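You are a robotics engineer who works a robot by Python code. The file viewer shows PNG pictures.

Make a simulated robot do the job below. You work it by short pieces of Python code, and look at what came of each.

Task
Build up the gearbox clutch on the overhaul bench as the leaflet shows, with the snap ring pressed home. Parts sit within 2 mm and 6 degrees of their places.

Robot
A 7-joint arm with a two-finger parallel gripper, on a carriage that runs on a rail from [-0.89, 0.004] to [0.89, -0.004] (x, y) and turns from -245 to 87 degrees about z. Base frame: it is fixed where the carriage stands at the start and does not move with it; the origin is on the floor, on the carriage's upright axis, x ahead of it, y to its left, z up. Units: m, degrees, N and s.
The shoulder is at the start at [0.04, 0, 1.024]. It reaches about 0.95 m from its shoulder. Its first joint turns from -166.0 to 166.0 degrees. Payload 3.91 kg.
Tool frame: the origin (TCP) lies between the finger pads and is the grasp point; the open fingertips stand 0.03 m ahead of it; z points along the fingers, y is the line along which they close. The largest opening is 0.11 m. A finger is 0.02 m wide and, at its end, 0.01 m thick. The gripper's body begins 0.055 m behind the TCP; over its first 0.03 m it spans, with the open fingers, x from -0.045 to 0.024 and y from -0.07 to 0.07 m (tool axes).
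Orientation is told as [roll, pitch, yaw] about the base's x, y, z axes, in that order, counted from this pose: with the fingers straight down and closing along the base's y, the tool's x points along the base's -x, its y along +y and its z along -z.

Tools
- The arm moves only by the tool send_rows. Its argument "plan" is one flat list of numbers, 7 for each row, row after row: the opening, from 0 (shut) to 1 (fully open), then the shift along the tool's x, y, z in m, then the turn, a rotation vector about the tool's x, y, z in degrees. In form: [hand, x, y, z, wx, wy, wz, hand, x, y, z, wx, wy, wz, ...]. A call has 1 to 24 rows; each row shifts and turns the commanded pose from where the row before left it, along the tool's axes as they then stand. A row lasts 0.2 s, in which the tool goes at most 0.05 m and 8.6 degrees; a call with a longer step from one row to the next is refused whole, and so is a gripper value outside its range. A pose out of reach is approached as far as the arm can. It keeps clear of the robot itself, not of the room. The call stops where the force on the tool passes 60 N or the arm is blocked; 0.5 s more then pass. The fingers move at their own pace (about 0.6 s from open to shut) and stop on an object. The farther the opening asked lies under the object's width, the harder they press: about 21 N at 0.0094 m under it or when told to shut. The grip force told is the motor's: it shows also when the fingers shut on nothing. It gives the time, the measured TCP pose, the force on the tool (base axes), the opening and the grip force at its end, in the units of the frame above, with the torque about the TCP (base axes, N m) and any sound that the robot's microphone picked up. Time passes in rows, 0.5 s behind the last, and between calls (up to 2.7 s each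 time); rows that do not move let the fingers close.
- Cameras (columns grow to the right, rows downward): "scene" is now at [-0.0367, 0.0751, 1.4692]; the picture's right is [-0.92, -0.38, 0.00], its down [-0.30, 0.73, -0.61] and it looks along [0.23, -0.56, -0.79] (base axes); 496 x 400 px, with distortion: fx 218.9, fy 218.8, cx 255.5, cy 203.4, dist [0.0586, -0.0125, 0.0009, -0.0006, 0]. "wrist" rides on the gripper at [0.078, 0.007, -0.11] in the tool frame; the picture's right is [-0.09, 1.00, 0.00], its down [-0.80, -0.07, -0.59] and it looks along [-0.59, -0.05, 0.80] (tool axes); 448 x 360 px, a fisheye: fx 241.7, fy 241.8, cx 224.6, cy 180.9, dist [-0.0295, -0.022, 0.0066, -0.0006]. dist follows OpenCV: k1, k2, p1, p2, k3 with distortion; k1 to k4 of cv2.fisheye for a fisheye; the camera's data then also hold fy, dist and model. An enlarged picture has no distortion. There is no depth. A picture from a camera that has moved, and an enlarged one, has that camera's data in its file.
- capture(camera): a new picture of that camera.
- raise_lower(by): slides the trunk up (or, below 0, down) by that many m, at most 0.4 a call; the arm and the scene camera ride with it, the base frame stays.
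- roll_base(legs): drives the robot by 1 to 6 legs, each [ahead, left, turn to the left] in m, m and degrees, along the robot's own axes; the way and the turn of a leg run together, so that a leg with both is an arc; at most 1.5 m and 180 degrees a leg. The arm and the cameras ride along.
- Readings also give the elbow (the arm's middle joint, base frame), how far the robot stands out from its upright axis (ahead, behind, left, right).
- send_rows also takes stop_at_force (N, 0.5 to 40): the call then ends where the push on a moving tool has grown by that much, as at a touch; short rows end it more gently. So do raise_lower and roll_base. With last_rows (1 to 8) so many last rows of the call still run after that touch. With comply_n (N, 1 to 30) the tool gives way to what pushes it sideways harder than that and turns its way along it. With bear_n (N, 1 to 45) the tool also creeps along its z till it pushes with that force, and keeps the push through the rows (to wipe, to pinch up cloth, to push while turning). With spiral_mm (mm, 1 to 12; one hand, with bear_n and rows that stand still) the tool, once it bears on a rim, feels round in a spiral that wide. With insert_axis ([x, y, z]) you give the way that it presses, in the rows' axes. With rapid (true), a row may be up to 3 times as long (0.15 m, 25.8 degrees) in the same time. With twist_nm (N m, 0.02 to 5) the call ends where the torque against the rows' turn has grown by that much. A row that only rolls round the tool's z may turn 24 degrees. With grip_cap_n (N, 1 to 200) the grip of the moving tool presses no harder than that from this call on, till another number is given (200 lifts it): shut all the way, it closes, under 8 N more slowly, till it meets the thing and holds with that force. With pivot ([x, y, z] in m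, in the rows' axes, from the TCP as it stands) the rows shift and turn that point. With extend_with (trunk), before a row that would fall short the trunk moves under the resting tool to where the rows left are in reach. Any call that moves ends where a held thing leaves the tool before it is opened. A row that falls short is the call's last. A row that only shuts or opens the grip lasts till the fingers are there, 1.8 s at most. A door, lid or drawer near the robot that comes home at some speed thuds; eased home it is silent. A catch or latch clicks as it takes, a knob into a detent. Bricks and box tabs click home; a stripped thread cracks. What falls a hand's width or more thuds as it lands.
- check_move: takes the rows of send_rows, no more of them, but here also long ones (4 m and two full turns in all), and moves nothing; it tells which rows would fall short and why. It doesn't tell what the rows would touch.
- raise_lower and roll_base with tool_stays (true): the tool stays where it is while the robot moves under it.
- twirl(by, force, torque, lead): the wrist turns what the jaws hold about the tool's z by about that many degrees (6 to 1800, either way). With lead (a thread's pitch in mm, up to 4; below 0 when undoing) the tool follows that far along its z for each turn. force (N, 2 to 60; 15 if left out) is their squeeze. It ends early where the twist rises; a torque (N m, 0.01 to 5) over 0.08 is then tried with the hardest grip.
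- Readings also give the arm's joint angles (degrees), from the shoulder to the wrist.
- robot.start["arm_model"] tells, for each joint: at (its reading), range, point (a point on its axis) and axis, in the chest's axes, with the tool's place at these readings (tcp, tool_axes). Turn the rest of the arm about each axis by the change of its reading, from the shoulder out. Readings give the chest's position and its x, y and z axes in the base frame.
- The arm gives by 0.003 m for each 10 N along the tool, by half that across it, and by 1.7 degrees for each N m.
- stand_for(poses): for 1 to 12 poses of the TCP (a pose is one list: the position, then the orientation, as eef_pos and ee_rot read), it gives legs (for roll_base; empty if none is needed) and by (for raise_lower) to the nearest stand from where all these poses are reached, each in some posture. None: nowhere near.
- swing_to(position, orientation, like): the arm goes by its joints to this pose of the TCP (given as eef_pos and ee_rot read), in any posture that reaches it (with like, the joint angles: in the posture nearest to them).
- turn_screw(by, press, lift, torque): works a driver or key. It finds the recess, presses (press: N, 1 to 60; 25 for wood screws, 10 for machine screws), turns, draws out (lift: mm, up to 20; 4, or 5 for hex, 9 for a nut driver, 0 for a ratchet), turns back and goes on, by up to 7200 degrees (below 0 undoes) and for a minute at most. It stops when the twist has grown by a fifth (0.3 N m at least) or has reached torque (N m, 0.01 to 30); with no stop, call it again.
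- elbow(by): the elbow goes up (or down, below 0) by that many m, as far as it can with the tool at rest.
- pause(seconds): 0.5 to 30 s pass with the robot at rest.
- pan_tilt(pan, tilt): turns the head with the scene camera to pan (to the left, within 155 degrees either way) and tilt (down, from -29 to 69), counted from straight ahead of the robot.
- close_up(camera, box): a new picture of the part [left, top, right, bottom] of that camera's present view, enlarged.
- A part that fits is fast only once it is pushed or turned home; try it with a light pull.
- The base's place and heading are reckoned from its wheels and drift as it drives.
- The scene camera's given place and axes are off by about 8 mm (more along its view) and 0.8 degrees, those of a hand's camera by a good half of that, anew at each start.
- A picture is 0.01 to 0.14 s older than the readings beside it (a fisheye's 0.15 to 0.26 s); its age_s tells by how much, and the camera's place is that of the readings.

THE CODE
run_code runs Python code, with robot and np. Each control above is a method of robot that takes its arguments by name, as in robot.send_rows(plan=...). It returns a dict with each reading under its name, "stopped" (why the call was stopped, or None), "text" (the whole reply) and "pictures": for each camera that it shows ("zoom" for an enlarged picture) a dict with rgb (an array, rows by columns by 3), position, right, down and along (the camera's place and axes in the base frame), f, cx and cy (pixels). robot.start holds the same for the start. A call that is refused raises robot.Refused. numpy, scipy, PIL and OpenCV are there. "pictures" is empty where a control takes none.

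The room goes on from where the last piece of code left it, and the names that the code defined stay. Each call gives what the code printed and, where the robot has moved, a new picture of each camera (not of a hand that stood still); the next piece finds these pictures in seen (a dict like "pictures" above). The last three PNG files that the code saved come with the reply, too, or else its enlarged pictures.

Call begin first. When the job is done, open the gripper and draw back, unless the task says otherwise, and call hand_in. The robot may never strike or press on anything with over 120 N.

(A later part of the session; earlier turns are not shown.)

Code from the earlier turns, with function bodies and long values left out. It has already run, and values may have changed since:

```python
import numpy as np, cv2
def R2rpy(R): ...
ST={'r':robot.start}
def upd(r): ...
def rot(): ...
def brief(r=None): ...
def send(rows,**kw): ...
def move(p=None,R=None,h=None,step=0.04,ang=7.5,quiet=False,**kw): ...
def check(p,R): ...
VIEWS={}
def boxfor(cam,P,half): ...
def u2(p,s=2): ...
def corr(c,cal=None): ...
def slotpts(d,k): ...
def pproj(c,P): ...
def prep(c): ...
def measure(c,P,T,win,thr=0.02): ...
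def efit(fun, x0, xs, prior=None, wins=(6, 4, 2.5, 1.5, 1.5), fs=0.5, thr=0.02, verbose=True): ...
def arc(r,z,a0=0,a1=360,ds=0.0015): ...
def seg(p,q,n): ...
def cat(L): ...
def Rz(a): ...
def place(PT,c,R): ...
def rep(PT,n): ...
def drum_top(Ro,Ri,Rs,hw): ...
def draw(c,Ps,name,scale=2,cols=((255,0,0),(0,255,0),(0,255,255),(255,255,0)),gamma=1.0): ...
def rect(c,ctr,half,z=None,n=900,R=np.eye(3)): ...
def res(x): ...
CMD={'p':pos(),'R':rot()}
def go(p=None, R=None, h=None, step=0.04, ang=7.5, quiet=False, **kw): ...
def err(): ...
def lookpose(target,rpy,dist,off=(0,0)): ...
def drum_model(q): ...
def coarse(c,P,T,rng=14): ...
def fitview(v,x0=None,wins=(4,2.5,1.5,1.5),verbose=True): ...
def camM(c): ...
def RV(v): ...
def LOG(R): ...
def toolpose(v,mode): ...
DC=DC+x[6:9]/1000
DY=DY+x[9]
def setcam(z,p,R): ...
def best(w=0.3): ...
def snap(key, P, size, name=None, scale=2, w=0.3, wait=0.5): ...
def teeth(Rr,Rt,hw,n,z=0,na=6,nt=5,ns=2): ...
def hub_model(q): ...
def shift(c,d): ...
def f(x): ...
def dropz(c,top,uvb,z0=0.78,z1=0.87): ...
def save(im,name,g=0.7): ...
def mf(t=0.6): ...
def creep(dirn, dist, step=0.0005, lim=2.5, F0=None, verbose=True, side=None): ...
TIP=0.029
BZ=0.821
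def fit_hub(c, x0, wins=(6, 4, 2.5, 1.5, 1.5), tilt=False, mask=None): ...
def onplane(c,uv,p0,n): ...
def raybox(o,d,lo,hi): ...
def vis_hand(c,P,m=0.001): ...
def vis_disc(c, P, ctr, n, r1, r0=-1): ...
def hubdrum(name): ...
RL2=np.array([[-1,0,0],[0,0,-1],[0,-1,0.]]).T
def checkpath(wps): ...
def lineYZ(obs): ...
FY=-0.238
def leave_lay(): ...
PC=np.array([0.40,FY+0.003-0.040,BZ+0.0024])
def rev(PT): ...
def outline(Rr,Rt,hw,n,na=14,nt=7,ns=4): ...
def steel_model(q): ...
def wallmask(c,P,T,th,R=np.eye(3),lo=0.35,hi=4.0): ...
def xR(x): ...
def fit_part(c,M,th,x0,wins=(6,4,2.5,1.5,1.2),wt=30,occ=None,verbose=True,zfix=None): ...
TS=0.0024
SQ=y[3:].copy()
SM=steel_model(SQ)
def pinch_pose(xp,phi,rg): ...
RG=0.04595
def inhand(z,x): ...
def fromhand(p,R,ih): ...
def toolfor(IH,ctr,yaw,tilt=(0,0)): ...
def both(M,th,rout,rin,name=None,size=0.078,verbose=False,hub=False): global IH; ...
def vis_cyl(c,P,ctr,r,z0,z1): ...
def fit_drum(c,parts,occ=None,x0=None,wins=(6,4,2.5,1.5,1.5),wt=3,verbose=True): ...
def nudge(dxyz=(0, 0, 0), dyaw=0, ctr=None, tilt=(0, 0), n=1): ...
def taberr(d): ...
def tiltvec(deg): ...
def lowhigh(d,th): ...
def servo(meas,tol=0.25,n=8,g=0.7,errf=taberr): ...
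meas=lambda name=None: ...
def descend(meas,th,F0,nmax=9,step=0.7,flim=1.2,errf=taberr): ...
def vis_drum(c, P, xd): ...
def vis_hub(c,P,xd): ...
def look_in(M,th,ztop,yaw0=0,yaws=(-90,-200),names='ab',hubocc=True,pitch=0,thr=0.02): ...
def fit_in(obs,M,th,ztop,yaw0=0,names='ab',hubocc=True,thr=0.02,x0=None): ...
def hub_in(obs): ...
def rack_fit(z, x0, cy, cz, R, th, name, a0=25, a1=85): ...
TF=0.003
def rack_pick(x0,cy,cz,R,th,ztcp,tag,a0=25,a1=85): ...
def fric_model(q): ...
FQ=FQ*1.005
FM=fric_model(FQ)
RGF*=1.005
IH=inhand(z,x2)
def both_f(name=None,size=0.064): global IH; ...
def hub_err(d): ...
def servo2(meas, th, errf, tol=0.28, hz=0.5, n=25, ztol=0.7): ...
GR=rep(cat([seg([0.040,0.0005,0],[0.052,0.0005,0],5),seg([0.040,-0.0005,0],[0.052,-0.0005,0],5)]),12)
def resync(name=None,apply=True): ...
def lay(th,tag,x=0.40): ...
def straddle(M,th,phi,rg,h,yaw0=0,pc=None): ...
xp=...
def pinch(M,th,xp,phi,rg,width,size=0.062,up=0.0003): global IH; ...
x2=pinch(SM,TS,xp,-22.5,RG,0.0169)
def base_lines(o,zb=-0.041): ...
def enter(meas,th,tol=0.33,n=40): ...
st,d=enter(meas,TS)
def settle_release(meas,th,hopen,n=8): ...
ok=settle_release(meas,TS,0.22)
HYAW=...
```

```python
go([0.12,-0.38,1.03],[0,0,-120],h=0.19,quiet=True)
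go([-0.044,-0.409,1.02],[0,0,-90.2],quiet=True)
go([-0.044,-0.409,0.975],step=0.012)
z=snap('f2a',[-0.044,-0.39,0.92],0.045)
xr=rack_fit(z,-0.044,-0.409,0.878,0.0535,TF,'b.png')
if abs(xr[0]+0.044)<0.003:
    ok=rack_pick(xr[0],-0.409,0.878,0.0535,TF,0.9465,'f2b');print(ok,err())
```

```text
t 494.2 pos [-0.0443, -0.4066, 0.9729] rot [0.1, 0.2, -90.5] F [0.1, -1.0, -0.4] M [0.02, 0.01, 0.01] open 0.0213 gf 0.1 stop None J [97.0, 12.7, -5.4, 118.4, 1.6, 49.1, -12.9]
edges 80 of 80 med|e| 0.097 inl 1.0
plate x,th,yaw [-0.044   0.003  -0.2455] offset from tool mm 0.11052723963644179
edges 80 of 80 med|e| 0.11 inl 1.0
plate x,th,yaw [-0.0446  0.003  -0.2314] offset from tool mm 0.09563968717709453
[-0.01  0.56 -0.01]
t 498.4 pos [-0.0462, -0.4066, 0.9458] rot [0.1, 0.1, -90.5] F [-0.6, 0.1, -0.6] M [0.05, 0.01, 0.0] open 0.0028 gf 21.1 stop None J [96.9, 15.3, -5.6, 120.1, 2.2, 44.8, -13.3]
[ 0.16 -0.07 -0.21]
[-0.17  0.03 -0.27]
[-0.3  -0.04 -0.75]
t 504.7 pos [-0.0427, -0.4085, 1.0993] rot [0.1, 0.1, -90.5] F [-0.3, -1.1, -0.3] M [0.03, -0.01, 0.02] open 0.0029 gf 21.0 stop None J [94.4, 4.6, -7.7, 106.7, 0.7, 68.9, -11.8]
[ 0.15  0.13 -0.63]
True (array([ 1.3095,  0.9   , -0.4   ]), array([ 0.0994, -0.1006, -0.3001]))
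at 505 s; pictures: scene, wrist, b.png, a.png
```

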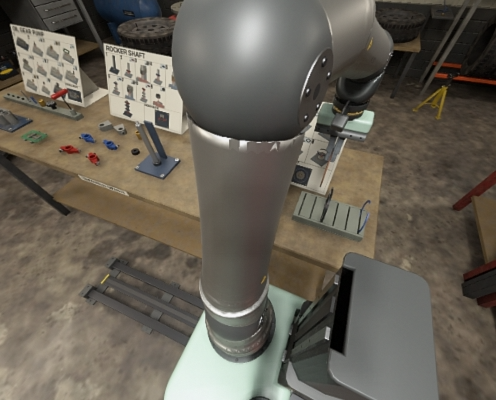

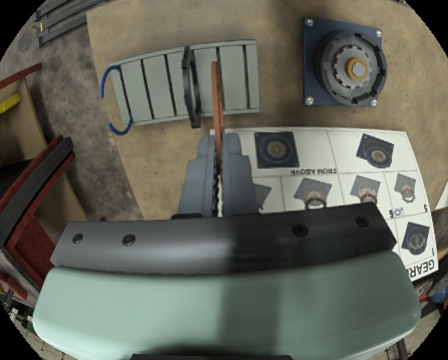

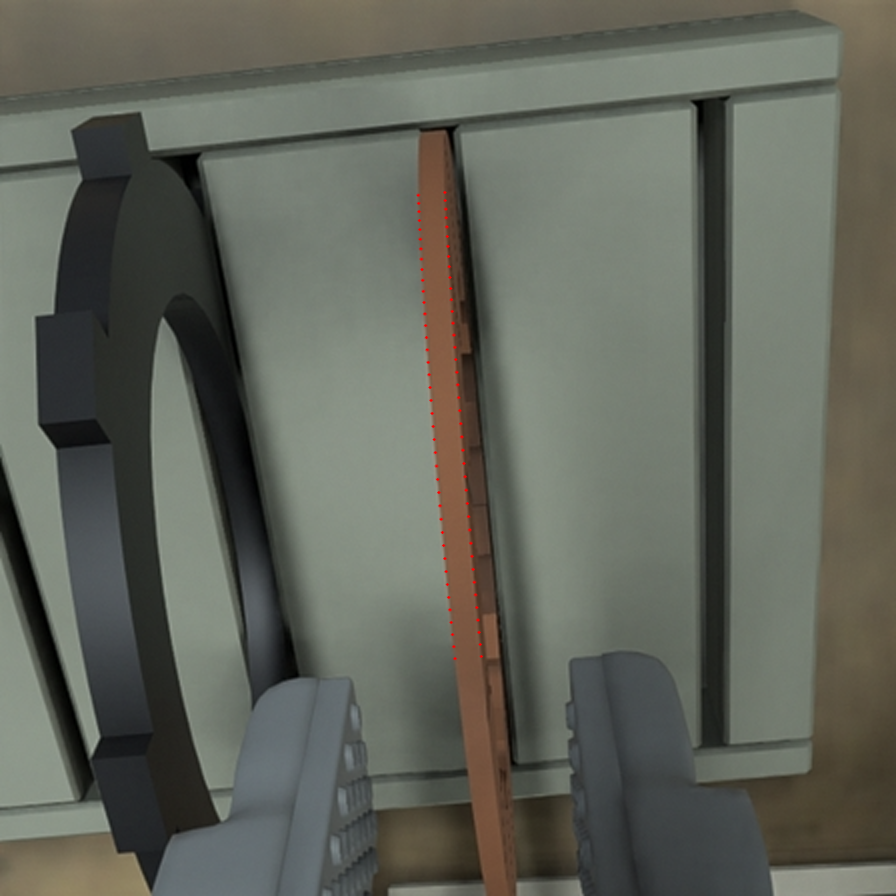

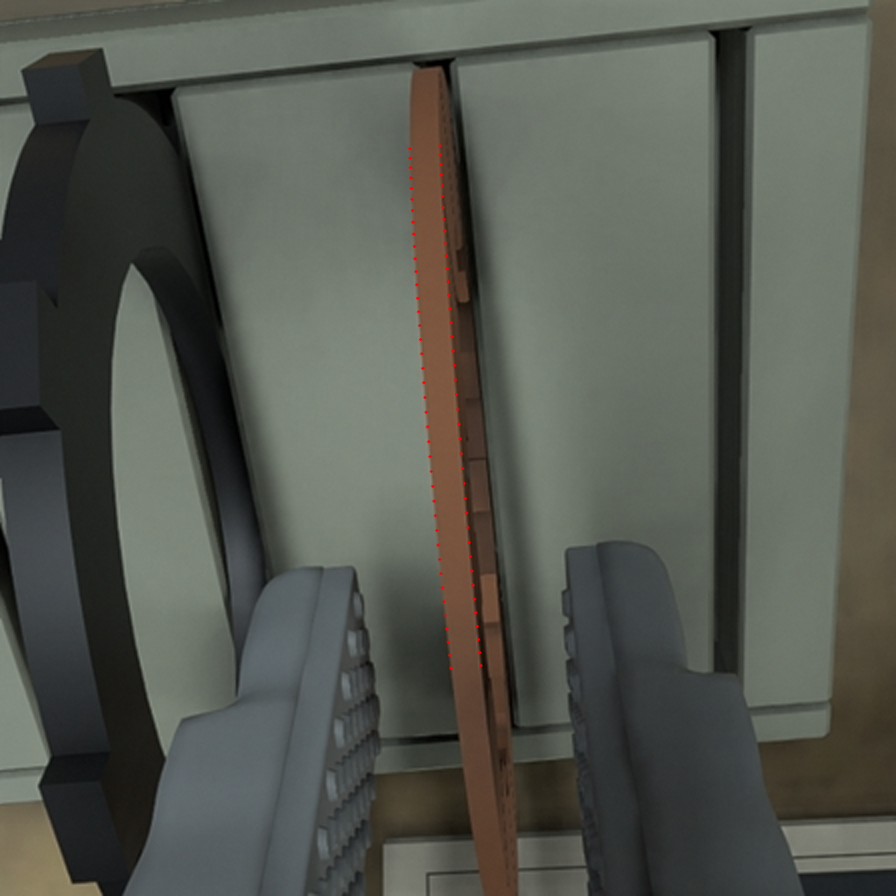

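```python
checkpath([([0.38,-0.30,1.08],[0,0,-90],5),([0.40,-0.21,0.98],RL2,12),([0.40,-0.205,0.822],RL2,4)])
ok=lay(TF,'layf2');print(ok)
if ok:
    go(CMD['p']+[0,0,0.0005],quiet=True);leave_lay()
    xp=straddle(FM,TF,-30,RGF,0.29,pc=np.array([0.40,-0.2725,BZ+TF]))
```

```text
every row is in reach
t 516.8 pos [0.4016, -0.2051, 0.8288] rot [-89.8, -0.1, -0.7] F [0.2, 0.4, -0.6] M [0.04, 0.01, 0.01] open 0.0029 gf 21.1 stop None J [9.9, 59.2, 10.1, 124.3, -93.7, 98.8, 92.7]
[-0.11  0.01 -0.77]
[[ 400.   -205.5   820.5    -0.21   -0.05    0.7    -0.02    0.05   -0.02]
 [ 400.   -205.5   820.     -0.19   -0.22    0.57   -0.03    0.02    0.02]
 [ 400.   -205.5   819.5     0.23    0.31    3.63   -0.05    0.06   -0.03]]
False
at 537 s; pictures: scene, wrist, c.png
```

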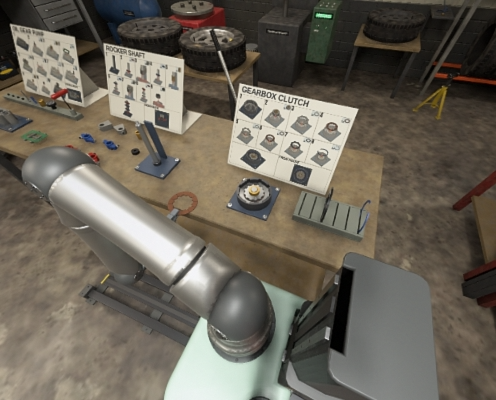

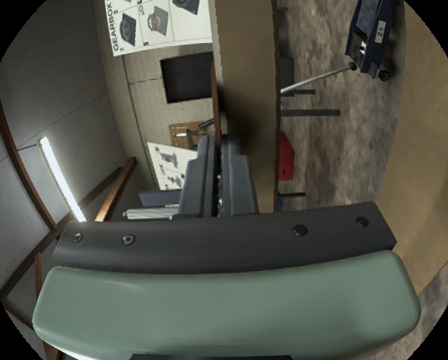

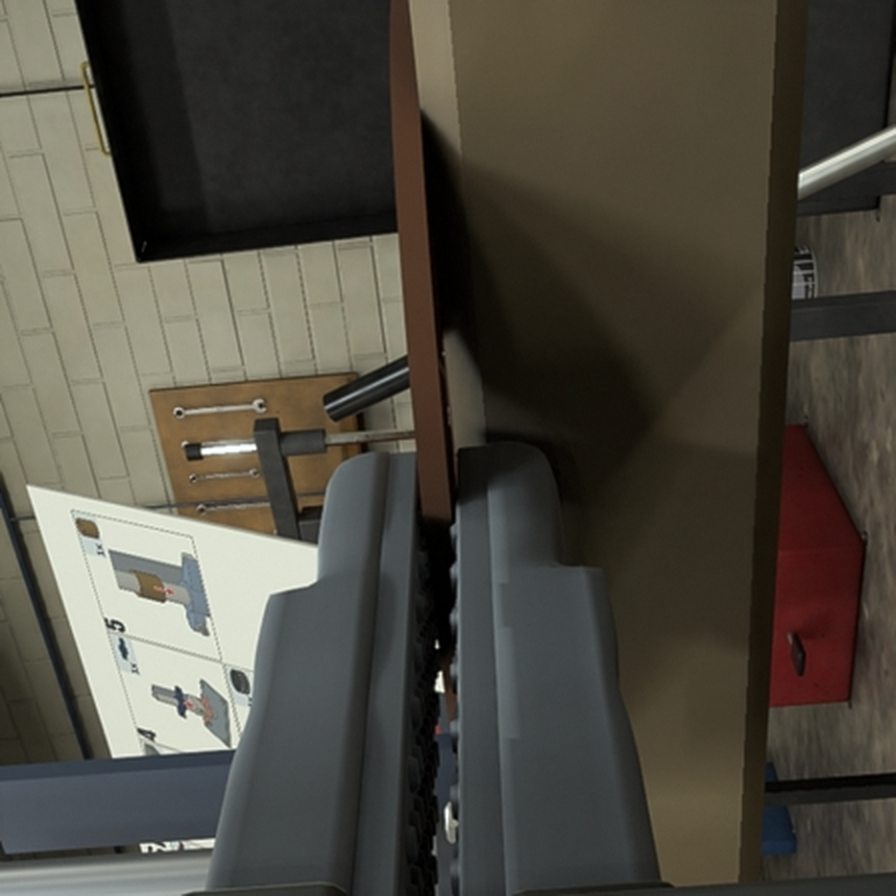

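```python
print(err())
ELOG=[]
def elog():
    upd(robot.pause(seconds=0.5));ELOG.append(np.r_[err()])
def rezero():
    E=np.array(ELOG);print(E.round(2));m=E.mean(0);CMD['p']=CMD['p']+m[:3]/1000;CMD['R']=RV(m[3:])@CMD['R'];ELOG.clear();print('rezero',m.round(2))
go(CMD['p']+[0,0,0.0005],quiet=True)
go(h=0.16,quiet=True)
go(CMD['p']+[0,0.03,0],step=0.006,quiet=True);elog()
go(CMD['p']+[0,0.0,0.13],step=0.025,quiet=True);elog()
go([0.40,-0.27,0.98],[0,0,-90],step=0.03,h=1.0);elog()
for p_ in ([0.36,-0.31,0.96],[0.42,-0.30,0.94],[0.38,-0.29,0.99],[0.40,-0.27,0.97]):
    go(p_,quiet=True);elog()
rezero()
go([0.40,-0.27,0.98],[0,0,-90],quiet=True)
xp=straddle(FM,TF,-30,RGF,0.29,pc=np.array([0.40,-0.2725,BZ+TF]))
```

```text
(array([ 1.6, -0.7,  0.9]), array([-0.3005, -0.0984, -0.6003]))
t 545.9 pos [0.4007, -0.2716, 0.9808] rot [0.4, 0.1, -90.3] F [-0.3, -0.2, -0.1] M [-0.01, -0.02, -0.02] open 0.1096 gf 0.0 stop None J [52.3, 17.0, 17.9, 111.8, -6.3, 51.8, 58.9]
[[ 2.2  0.1  1.6  0.1 -0.1 -0.5]
 [ 1.8 -0.2  1.3  0.1 -0.2 -0.5]
 [ 0.4 -1.5  0.5 -0.  -0.3 -0.2]
 [-0.3  0.   1.6 -0.  -0.3 -0.2]
 [ 0.3 -0.6  1.4 -0.  -0.3 -0.2]
 [-0.5 -1.2  1.2 -0.  -0.3 -0.2]
 [ 0.5 -1.8  1.2 -0.  -0.3 -0.2]]
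rezero [ 0.63 -0.74  1.26  0.03 -0.26 -0.29]
edges 207 of 368 med|e| 0.359 inl 0.79
[ 0.4032 -0.2716  0.824  -0.3935  0.0099 -0.0026]
t 554.9 pos [0.4386, -0.2949, 0.86] rot [-0.2, -0.1, -120.4] F [0.3, 0.1, -0.3] M [0.0, 0.0, 0.01] open 0.0323 gf 0.1 stop None J [43.7, 33.5, 9.4, 107.8, -8.2, 39.6, 91.0]
edges 211 of 368 med|e| 0.07 inl 1.0
[ 0.4039 -0.2725  0.8228 -0.4887  0.0073 -0.0042]
[   1.1594   -0.5003 -860.12  ] [0, 0, np.float64(-120.48867534775454)] [  -0.1      -0.05   -120.3968]
at 555 s; pictures: scene, wrist, a.png, b.png
```

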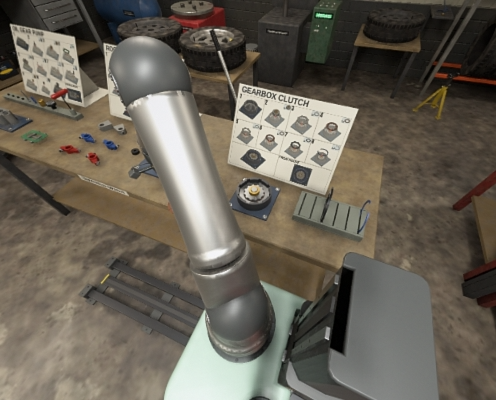

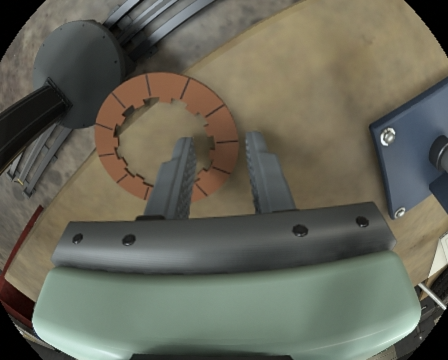

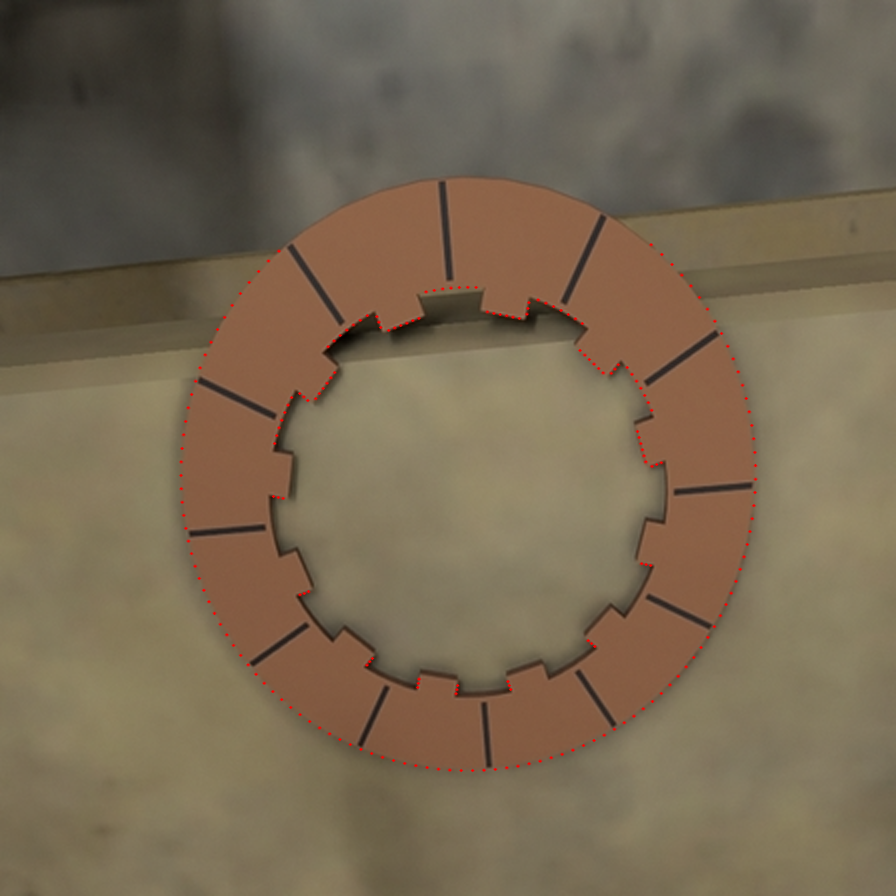

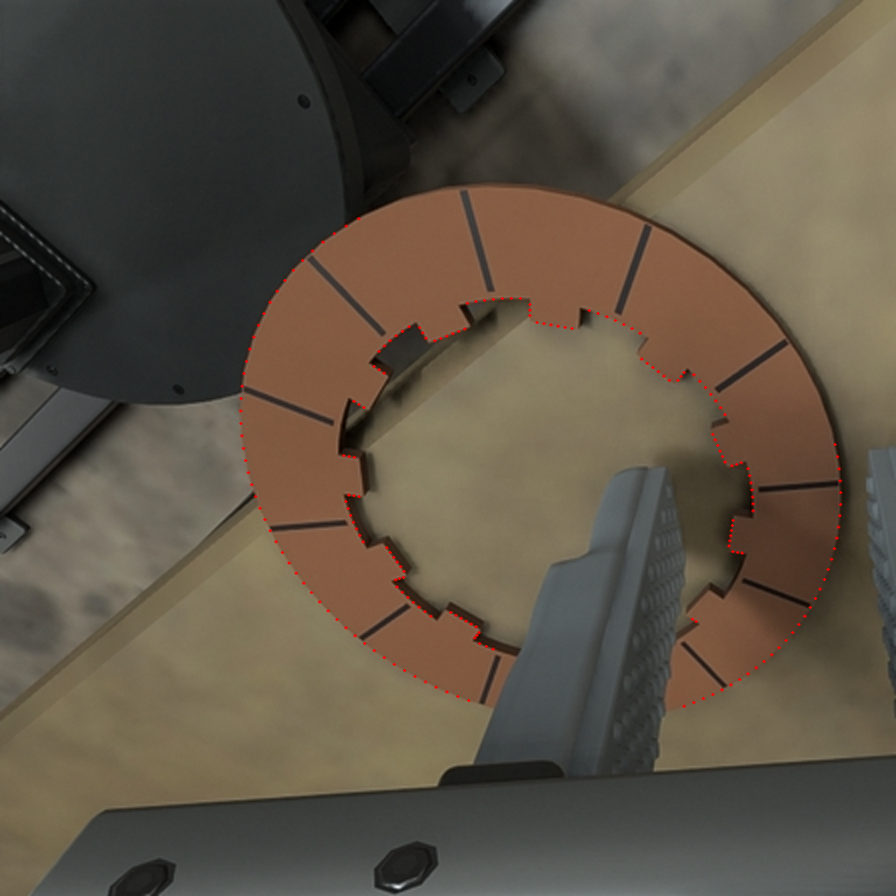

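```python
x2=pinch(FM,TF,xp,-30,RGF,0.0213)
if x2 is not None and np.hypot(*x2[4:])<1 and x2[2]>BZ+TF+0.004:
    go([CMD['p'][0],CMD['p'][1],0.93],step=0.015,quiet=True)
    p,R=toolfor(IH,DC+[0,0,0.035],HYAW);go(p,R,step=0.02)
    p,R=toolfor(IH,DC+[0,0,0.005+TF],HYAW);go(p,R,step=0.005)
    nudge(tilt=tiltvec(1.5),n=2)
    d,xp_,xd,z=both_f('a.png');print(lowhigh(d,TF))
```

```text
[[ 441.09 -293.67  849.6     0.41   -0.09    1.22   -0.03   -0.07    0.04]
 [ 441.09 -293.67  849.2     0.19   -0.25    2.72    0.02   -0.01   -0.03]]
contact 0.8496945454545457
t 567.6 pos [0.4405, -0.2944, 0.8488] rot [-0.2, -0.1, -120.4] F [0.4, 0.9, -0.3] M [0.02, 0.0, -0.01] open 0.0202 gf 20.7 stop None J [43.3, 34.7, 9.0, 107.7, -8.3, 38.4, 91.1]
[ 0.19 -0.09  0.  ]
edges 200 of 368 med|e| 0.07 inl 0.99
on bench, in hand [  0.022  -42.8521  27.0327] [-0.9608 -0.1364 -0.0561]
t 569.9 pos [0.4402, -0.2934, 0.857] rot [-0.1, -0.1, -120.4] F [0.2, 0.4, -0.6] M [-0.03, -0.04, 0.01] open 0.0202 gf 21.4 stop None J [43.4, 33.9, 9.1, 107.6, -8.1, 39.1, 90.9]
[ 0.29  0.06 -0.7 ]
edges 202 of 368 med|e| 0.068 inl 1.0
[ 0.4039 -0.2718  0.83   -0.9867 -0.1157 -0.1174]
[  0.0791 -42.818   26.9901]
t 575.7 pos [0.204, -0.4102, 0.9314] rot [-0.3, 0.1, -119.6] F [-0.5, 0.3, -0.8] M [-0.03, -0.04, -0.01] open 0.0202 gf 21.2 stop None J [72.9, 20.2, 5.5, 115.8, -2.9, 44.3, 54.0]
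t 577.1 pos [0.2059, -0.411, 0.902] rot [-0.3, 0.1, -119.6] F [0.6, -1.0, -1.1] M [0.01, -0.03, 0.0] open 0.0202 gf 21.0 stop None J [72.3, 23.1, 5.0, 116.9, -3.2, 40.4, 54.3]
rel [-0.12  0.25  8.64 -0.21 -0.43 -1.16] inhand [  0.09 -42.81  26.91] hub seen [-0.   -0.01] -0.12
(np.float64(4.4666104905955315), np.float64(6.82136969513466))
at 578 s; pictures: scene, wrist, b.png, a.png
```

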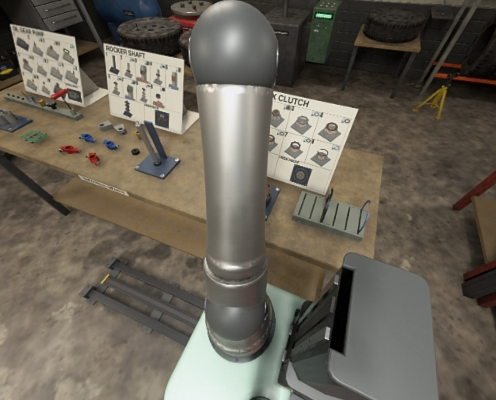

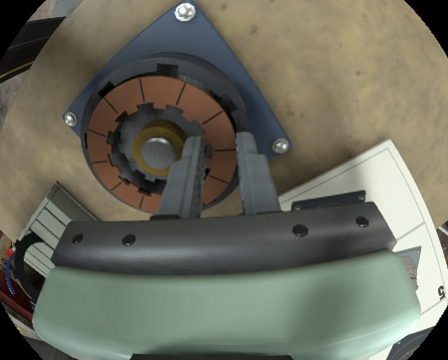

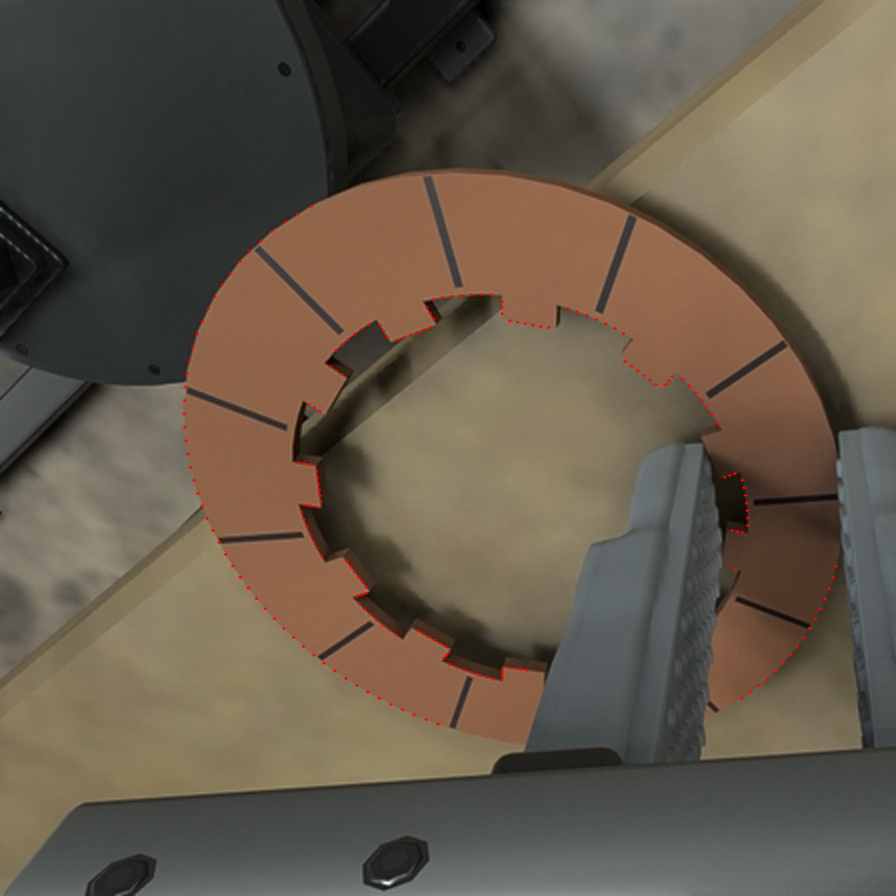

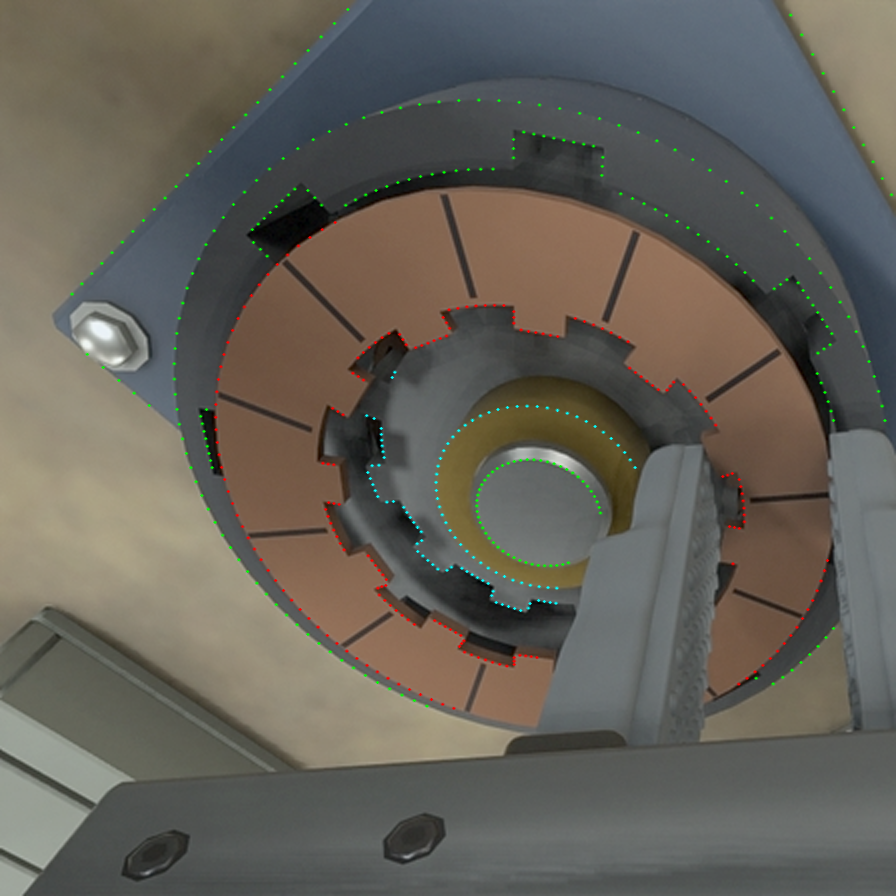

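```python
nudge([0,0,-4.5],n=5)
ok,d=servo2(both_f,TF,hub_err,tol=0.25,n=30);print(ok,lowhigh(d,TF))
if ok:
    r=go(h=0.0248/0.11)
    go(CMD['p']+[0,0,0.035],step=0.01,quiet=True)
    obs,x=look_in(cat([arc(FQ[0],0,0,360,160),GR]),TF,-0.015,yaw0=0.3)
    xh=hub_in(obs);HYAW=xh[3];HOFF=xh[:3]-DC
```

```text
rel [ 0.29  0.25  4.35 -0.23 -0.38 -1.15] inhand [  0.09 -42.83  26.94] hub seen [-0.03 -0.02] -0.13
rel [ 0.32  0.26  3.07 -0.21 -0.4  -1.15] inhand [  0.1  -42.84  26.95] hub seen [-0.05 -0.04] -0.13
rel [-0.57 -0.18  2.87 -0.2  -0.39 -1.16] inhand [  0.1  -42.83  26.94] hub seen [-0.01 -0.01] -0.12
rel [-0.57 -0.17  2.9  -0.2  -0.41 -1.17] inhand [  0.11 -42.83  26.93] hub seen [-0.01 -0.01] -0.13
rel [-0.72 -0.47  2.59  0.27 -0.42 -1.19] inhand [  0.1  -42.82  26.95] hub seen [-0.05 -0.04] -0.21
rel [-0.09  0.89  2.43  0.28 -0.37 -1.24] inhand [  0.11 -42.82  26.91] hub seen [-0.06 -0.02] -0.11
rel [ 0.47  0.21  2.05 -0.27 -0.31 -1.21] inhand [  0.12 -42.81  26.96] hub seen [-0.01 -0.01] -0.14
rel [ 0.47  0.18  2.09 -0.28 -0.32 -1.21] inhand [  0.1  -42.85  26.96] hub seen [-0.01 -0.01] -0.13
rel [-0.6  -0.52  1.84  0.27 -0.42 -1.31] inhand [  0.13 -42.86  26.96] hub seen [-0.04 -0.05] -0.18
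rel [-0.58 -0.56  1.86  0.25 -0.41 -1.28] inhand [  0.12 -42.82  26.95] hub seen [-0.04 -0.03] -0.14
rel [ 0.21  1.06  2.68 -0.25 -0.49 -1.36] inhand [  0.12 -42.82  26.95] hub seen [-0.06 -0.  ] -0.1
rel [-0.13 -0.11  2.03 -0.26 -0.4  -1.38] inhand [  0.13 -42.81  26.97] hub seen [-0.02 -0.03] -0.16
True (np.float64(-2.3296706735524086), np.float64(0.39553529387351083))
t 591.2 pos [0.2045, -0.4104, 0.8976] rot [1.2, 0.2, -119.7] F [-0.6, 0.2, 0.3] M [0.07, 0.02, -0.02] open 0.025 gf 0.1 stop None J [74.8, 23.2, 7.3, 117.8, -3.1, 38.4, 53.9]
edges 388 of 560 med|e| 0.112 inl 0.97
in drum: offset mm [  0.01   0.08 -14.85] yaw 0.07 tilt [0.   0.08]
edges 581 of 600 med|e| 0.155 inl 0.92
hub: offset mm [-0.18  0.17 -9.92] yaw 0.25 tilt [0.01 0.12]
at 598 s; pictures: scene, wrist, a.png, b.png
```

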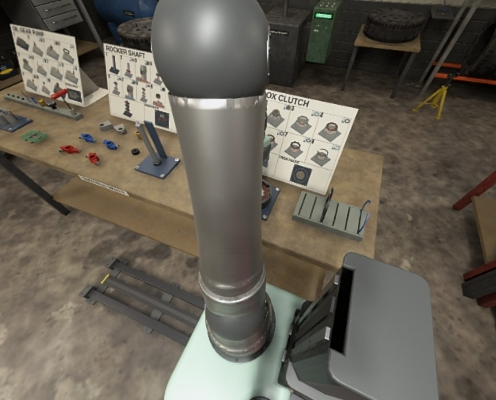

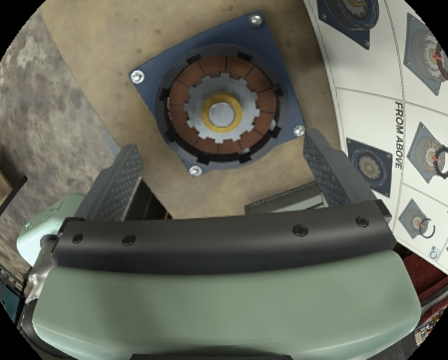

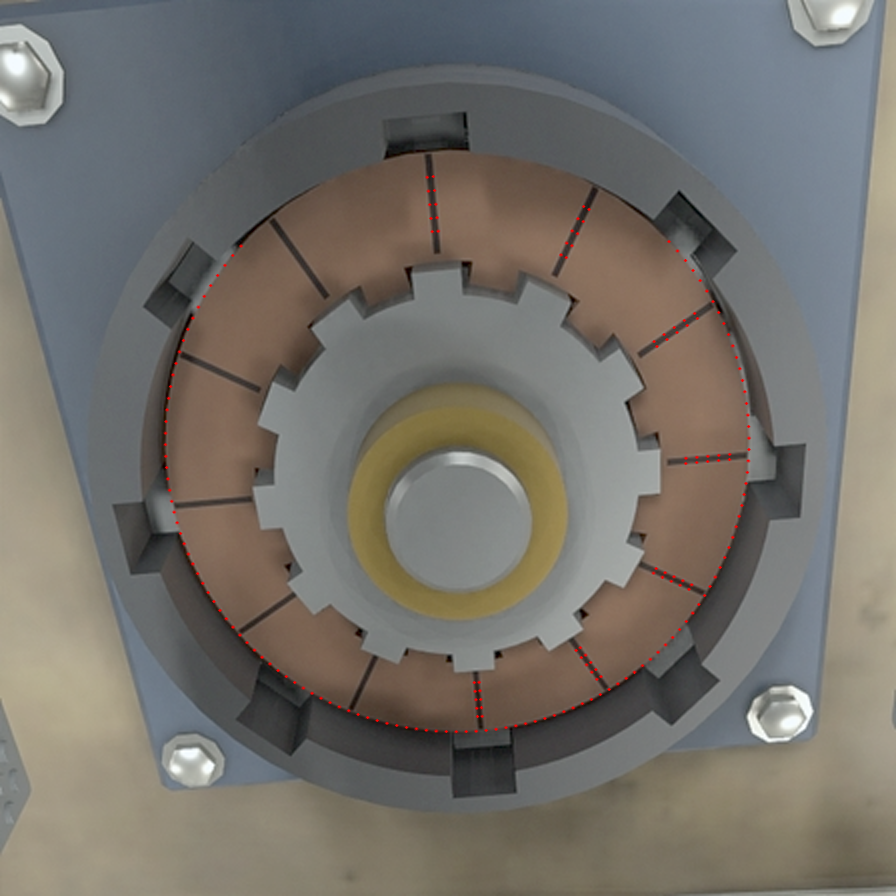

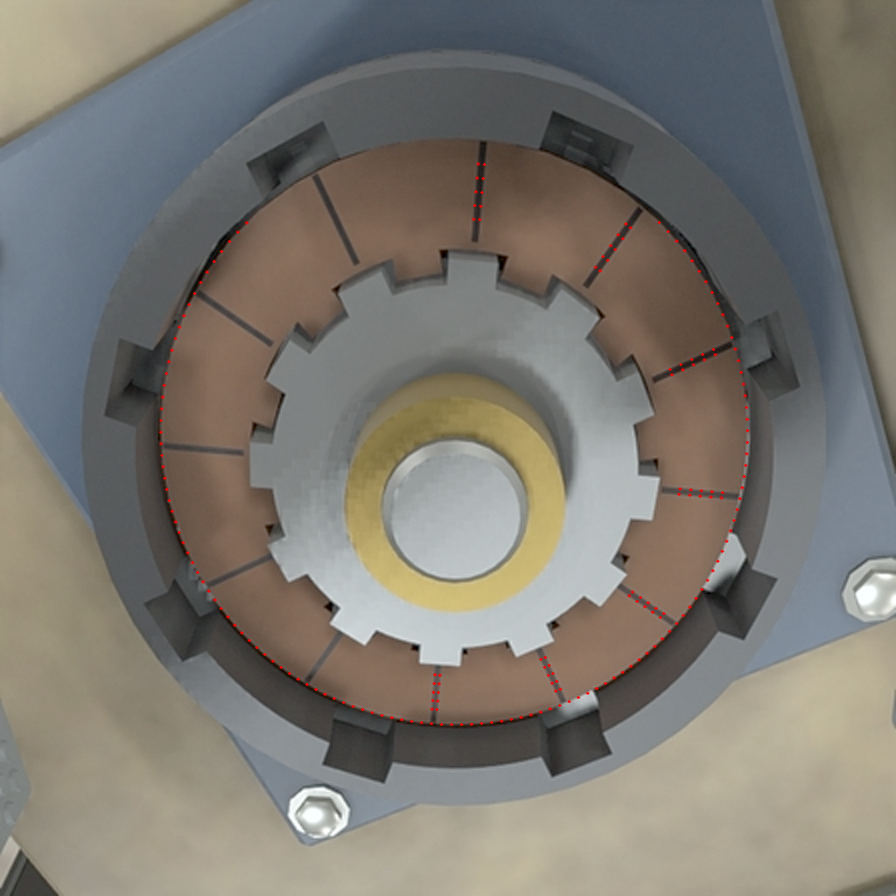

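```python
TP=0.006
go([0.12,-0.38,1.03],[0,0,-120],h=0.22,quiet=True);elog()
go([-0.082,-0.409,1.02],[0,0,-90.2],quiet=True);elog()
go([-0.082,-0.409,0.985],step=0.012);elog();print(np.array(ELOG).round(2));ELOG.clear()
z=snap('pa',[-0.082,-0.39,0.93],0.045)
xr=rack_fit(z,-0.082,-0.409,0.886,0.0544,TP,'b.png',53,82)
if abs(xr[0]+0.082)<0.003 and abs(xr[1]-TP)<0.0008:
    ok=rack_pick(xr[0],-0.409,0.886,0.0544,TP,0.955,'pb',53,82);print(ok,err())
```

```text
t 604.1 pos [-0.084, -0.4068, 0.9838] rot [0.0, 0.3, -90.3] F [0.1, 0.8, -0.1] M [0.01, -0.02, -0.03] open 0.0242 gf 0.0 stop None J [99.0, 13.2, -8.8, 115.8, 2.6, 51.5, -18.9]
[[-1.    0.8   0.8   0.12 -0.19 -0.  ]
 [-0.4   1.    0.1   0.2  -0.1  -0.  ]
 [-2.1   2.1  -1.2   0.3  -0.   -0.1 ]]
edges 80 of 80 med|e| 0.109 inl 1.0
plate x,th,yaw [-0.082   0.0064 -0.198 ] offset from tool mm 0.5937807217987479
edges 79 of 80 med|e| 0.121 inl 1.0
plate x,th,yaw [-0.0818  0.0064 -0.1796] offset from tool mm 0.6490799928483559
edges 77 of 80 med|e| 0.106 inl 0.99
plate x,th,yaw [-0.0815  0.0064 -0.1774] offset from tool mm 0.6197373237348813
edges 78 of 80 med|e| 0.103 inl 0.99
plate x,th,yaw [-0.0819  0.006  -0.1422] offset from tool mm -0.5443053104724899
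edges 76 of 80 med|e| 0.115 inl 1.0
plate x,th,yaw [-0.0821  0.006  -0.1101] offset from tool mm -0.5084921976889201
[-0.1  -0.08  0.2 ]
t 612.0 pos [-0.0819, -0.4087, 0.955] rot [0.0, 0.3, -90.3] F [0.9, -0.6, -0.2] M [0.01, -0.03, -0.04] open 0.0057 gf 20.9 stop None J [99.0, 15.9, -8.9, 117.6, 3.4, 46.9, -19.6]
[0.23 0.1  0.22]
[-0.05  0.13 -2.26]
[ 0.22  0.16 -2.24]
t 618.7 pos [-0.0826, -0.4088, 1.0997] rot [0.0, 0.3, -90.3] F [0.8, -0.7, -2.7] M [0.04, 0.01, 0.0] open 0.0059 gf 21.2 stop None J [96.6, 6.1, -11.1, 105.0, 1.3, 69.2, -17.7]
[ 0.17 -0.28 -1.96]
True (array([-0.745,  0.3  , -0.1  ]), array([ 0.3   , -0.0013, -0.1   ]))
at 619 s; pictures: scene, wrist, b.png, a.png
```

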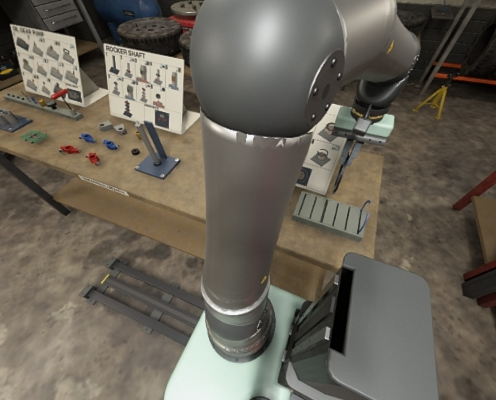

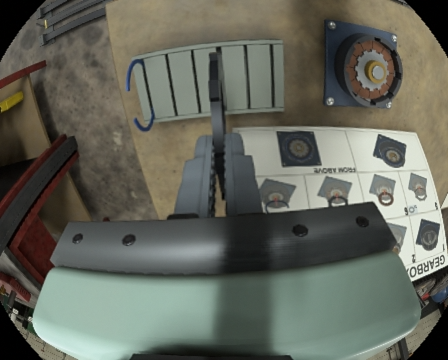

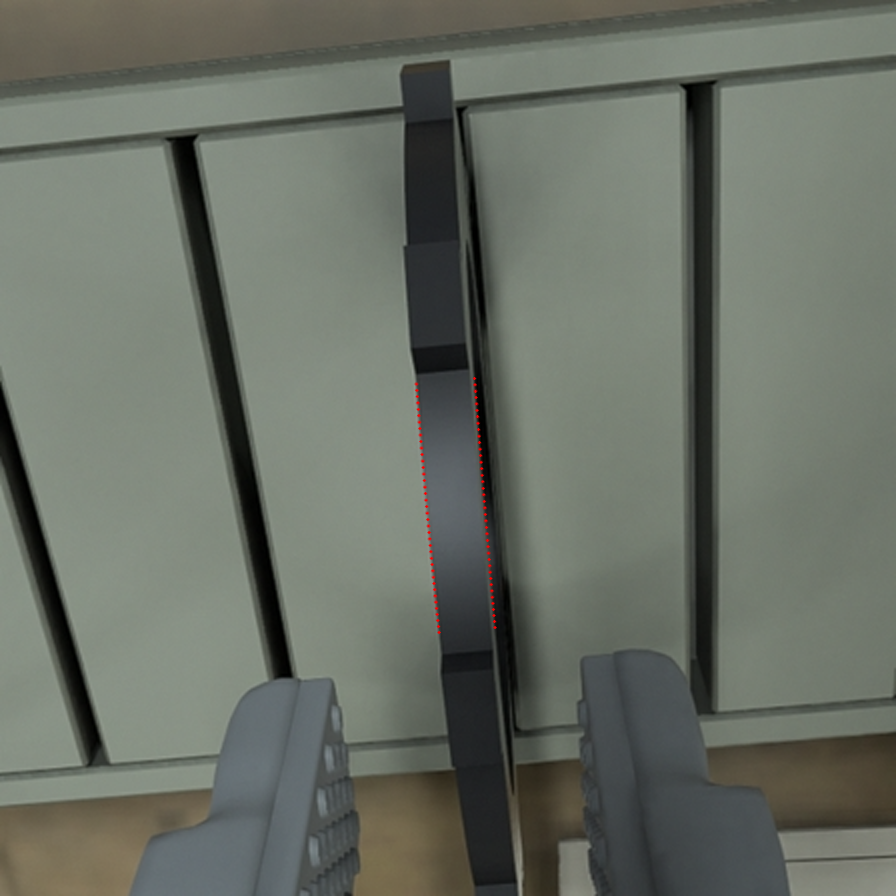

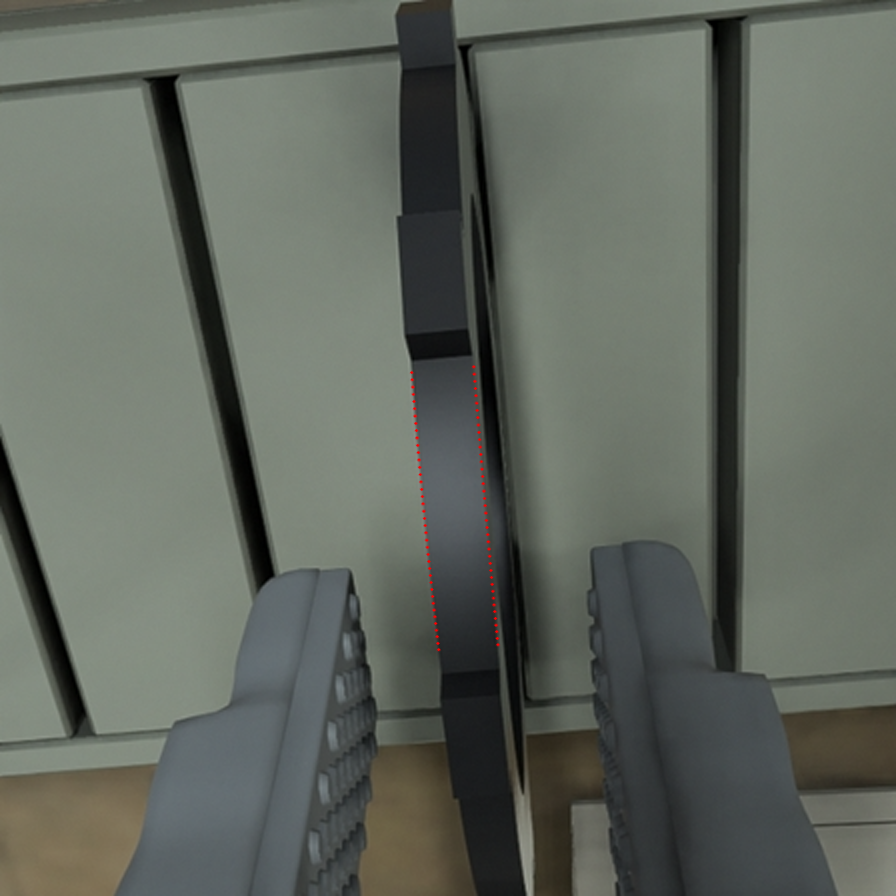

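```python
def lay(th,tag,x=0.40,lim=1.5):
    go([0.38,-0.30,1.08],[0,0,-90],step=0.03,quiet=True)
    go([x,-0.21,0.98],RL2,step=0.02,ang=6,quiet=True)
    go([x,FY+0.004+TIP,0.86],RL2,step=0.015,quiet=True)
    go([x,FY+0.0035+TIP,BZ+th/2+0.005],RL2,step=0.005)
    F0=mf(2.0);print(F0)
    lg=creep([0,0,-1],0.009,step=0.0005,lim=lim,F0=F0,side=lim+2,verbose=False);print(lg[-4:].round(2))
    snap(tag,CMD['p']+[0,-0.04,0],0.05,'c.png')
    return lg[-1,5]>lim and abs(CMD['p'][2]-BZ-th/2)<0.003
ok=lay(TP,'layp',lim=2.5);print(ok)
if ok:
    go(CMD['p']+[0,0,0.0005],quiet=True);leave_lay()
    z=snap('p0',PC,0.072,'a.png')
```

```text
t 631.4 pos [0.3989, -0.2046, 0.8285] rot [-89.9, 0.1, -0.4] F [0.4, 0.2, -1.4] M [0.15, -0.02, 0.01] open 0.0059 gf 20.9 stop None J [10.0, 59.1, 10.2, 124.9, -93.8, 98.8, 93.0]
[-0.02  0.21 -2.02]
[[ 400.   -205.5   823.5     0.18   -0.06    0.34    0.07    0.      0.02]
 [ 400.   -205.5   823.      0.14   -0.06    0.74    0.03   -0.04    0.02]
 [ 400.   -205.5   822.5    -0.42   -0.23    1.94    0.03   -0.03   -0.01]
 [ 400.   -205.5   822.     -0.01    0.01    5.16   -0.04    0.      0.01]]
True
t 657.5 pos [0.3995, -0.2691, 0.9812] rot [0.1, 0.3, -90.2] F [-1.1, -0.5, -0.1] M [0.0, -0.01, 0.0] open 0.1098 gf 0.1 stop None J [51.1, 16.9, 16.3, 111.8, -5.6, 52.2, 58.3]
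at 658 s; pictures: scene, wrist, c.png, a.png
```

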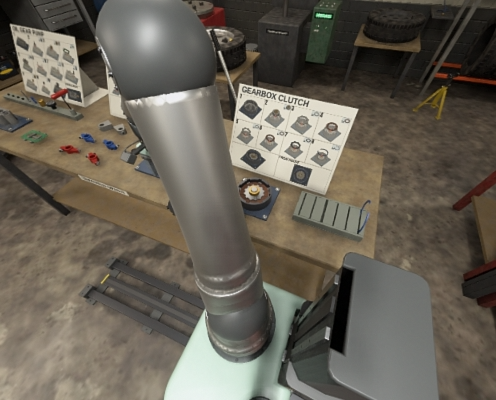

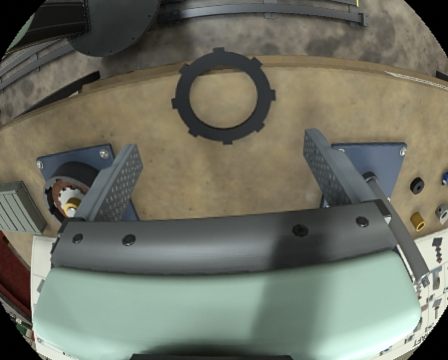

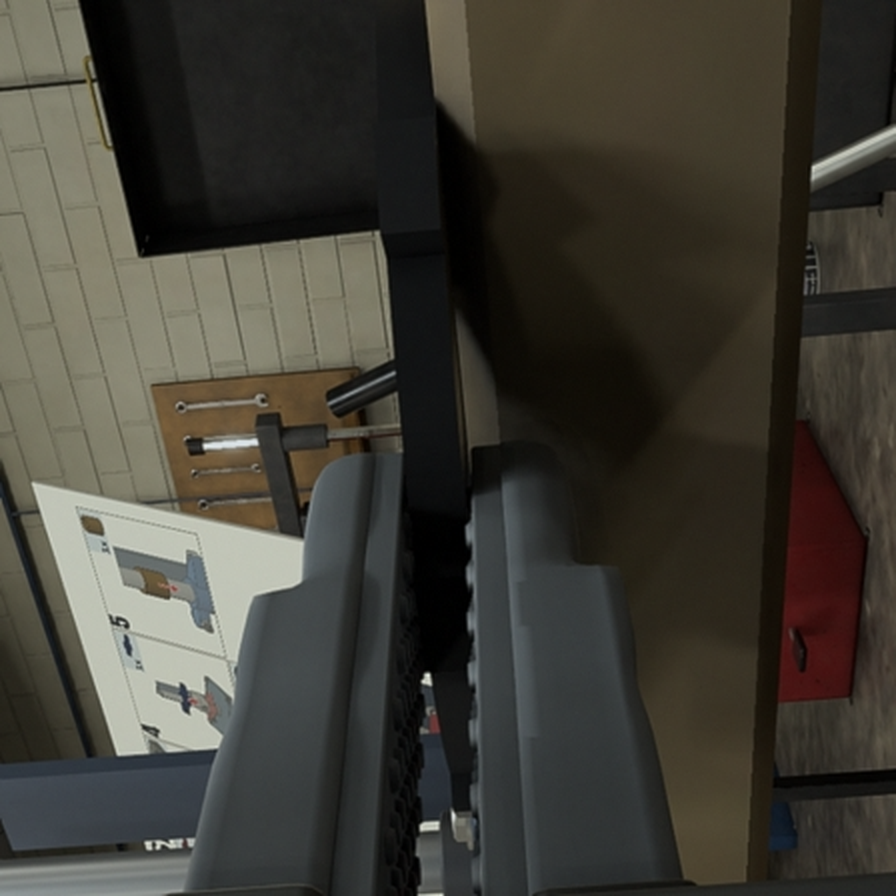

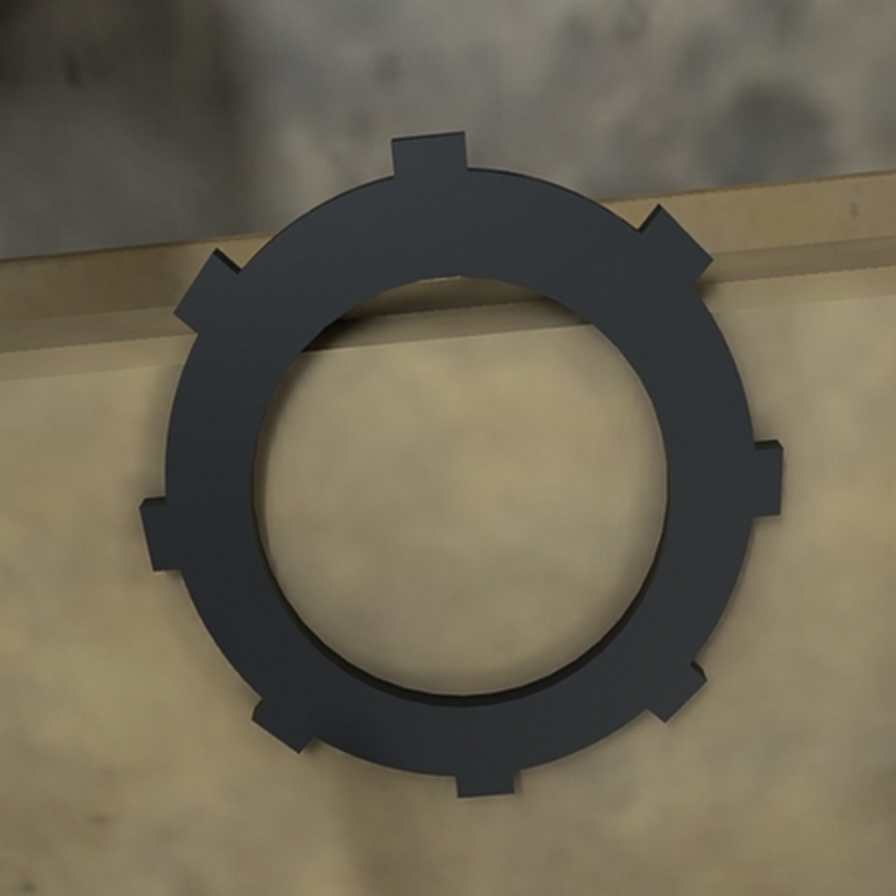

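```python
def wallmask(c,P,T,th,R=np.eye(3),lo=0.35,hi=None):
    hi=(4.0 if th<0.005 else 1e9) if hi is None else hi
    n=np.cross(T,R[:,2]);facing=((c['position']-P)*n).sum(1)>0
    uv=pproj(c,P);t=pproj(c,P+T*1e-4)-uv;t/=np.linalg.norm(t,axis=1,keepdims=True)
    d=pproj(c,P-R[:,2]*th)-uv;w=np.abs(d[:,0]*t[:,1]-d[:,1]*t[:,0])
    return ~(facing&(w>lo)&(w<hi))
xp=straddle(SM,TP,-22.5,RG,0.25,pc=np.array([0.401,-0.273,BZ+TP]))
z=VIEWS['p1'];P,T=place(SM,xp[:3],xR(xp));mask=wallmask(z,P,T,TP)&vis_hand(z,P)
y=efit(lambda y:[(z,*place(steel_model(y[3:]),[y[0],y[1],xp[2]],Rz(y[2])),mask)],np.r_[xp[:2],xp[3],SQ],[1e-3,1e-3,1]+[1e-3]*4,wins=(3,2,1.2));print(y[:3],y[3:]*1000,SQ*1000)
```

```text
edges 212 of 342 med|e| 0.189 inl 0.99
[ 0.4019 -0.2738  0.827  -0.0987  0.0033 -0.0013]
t 661.0 pos [0.4433, -0.2907, 0.8608] rot [-0.3, 0.1, -112.6] F [0.2, 0.7, -0.2] M [-0.01, -0.01, 0.01] open 0.0273 gf 0.1 stop None J [43.6, 33.7, 9.9, 107.2, -8.4, 40.0, 83.7]
edges 158 of 342 med|e| 0.105 inl 1.0
[ 0.4018 -0.2742  0.826  -0.3649 -0.0009 -0.0016]
[   0.0878   -0.8387 -860.3   ] [0, 0, np.float64(-112.8648905758026)] [  -0.1       0.05   -112.5993]
edges 158 of 342 med|e| 0.096 inl 0.99
[ 0.4018 -0.2742 -0.3731] [54.3595 59.1687  6.0323 38.8854] [54.3712 59.1891  6.0311 38.8261]
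at 661 s; pictures: scene, wrist, a.png, b.png
```

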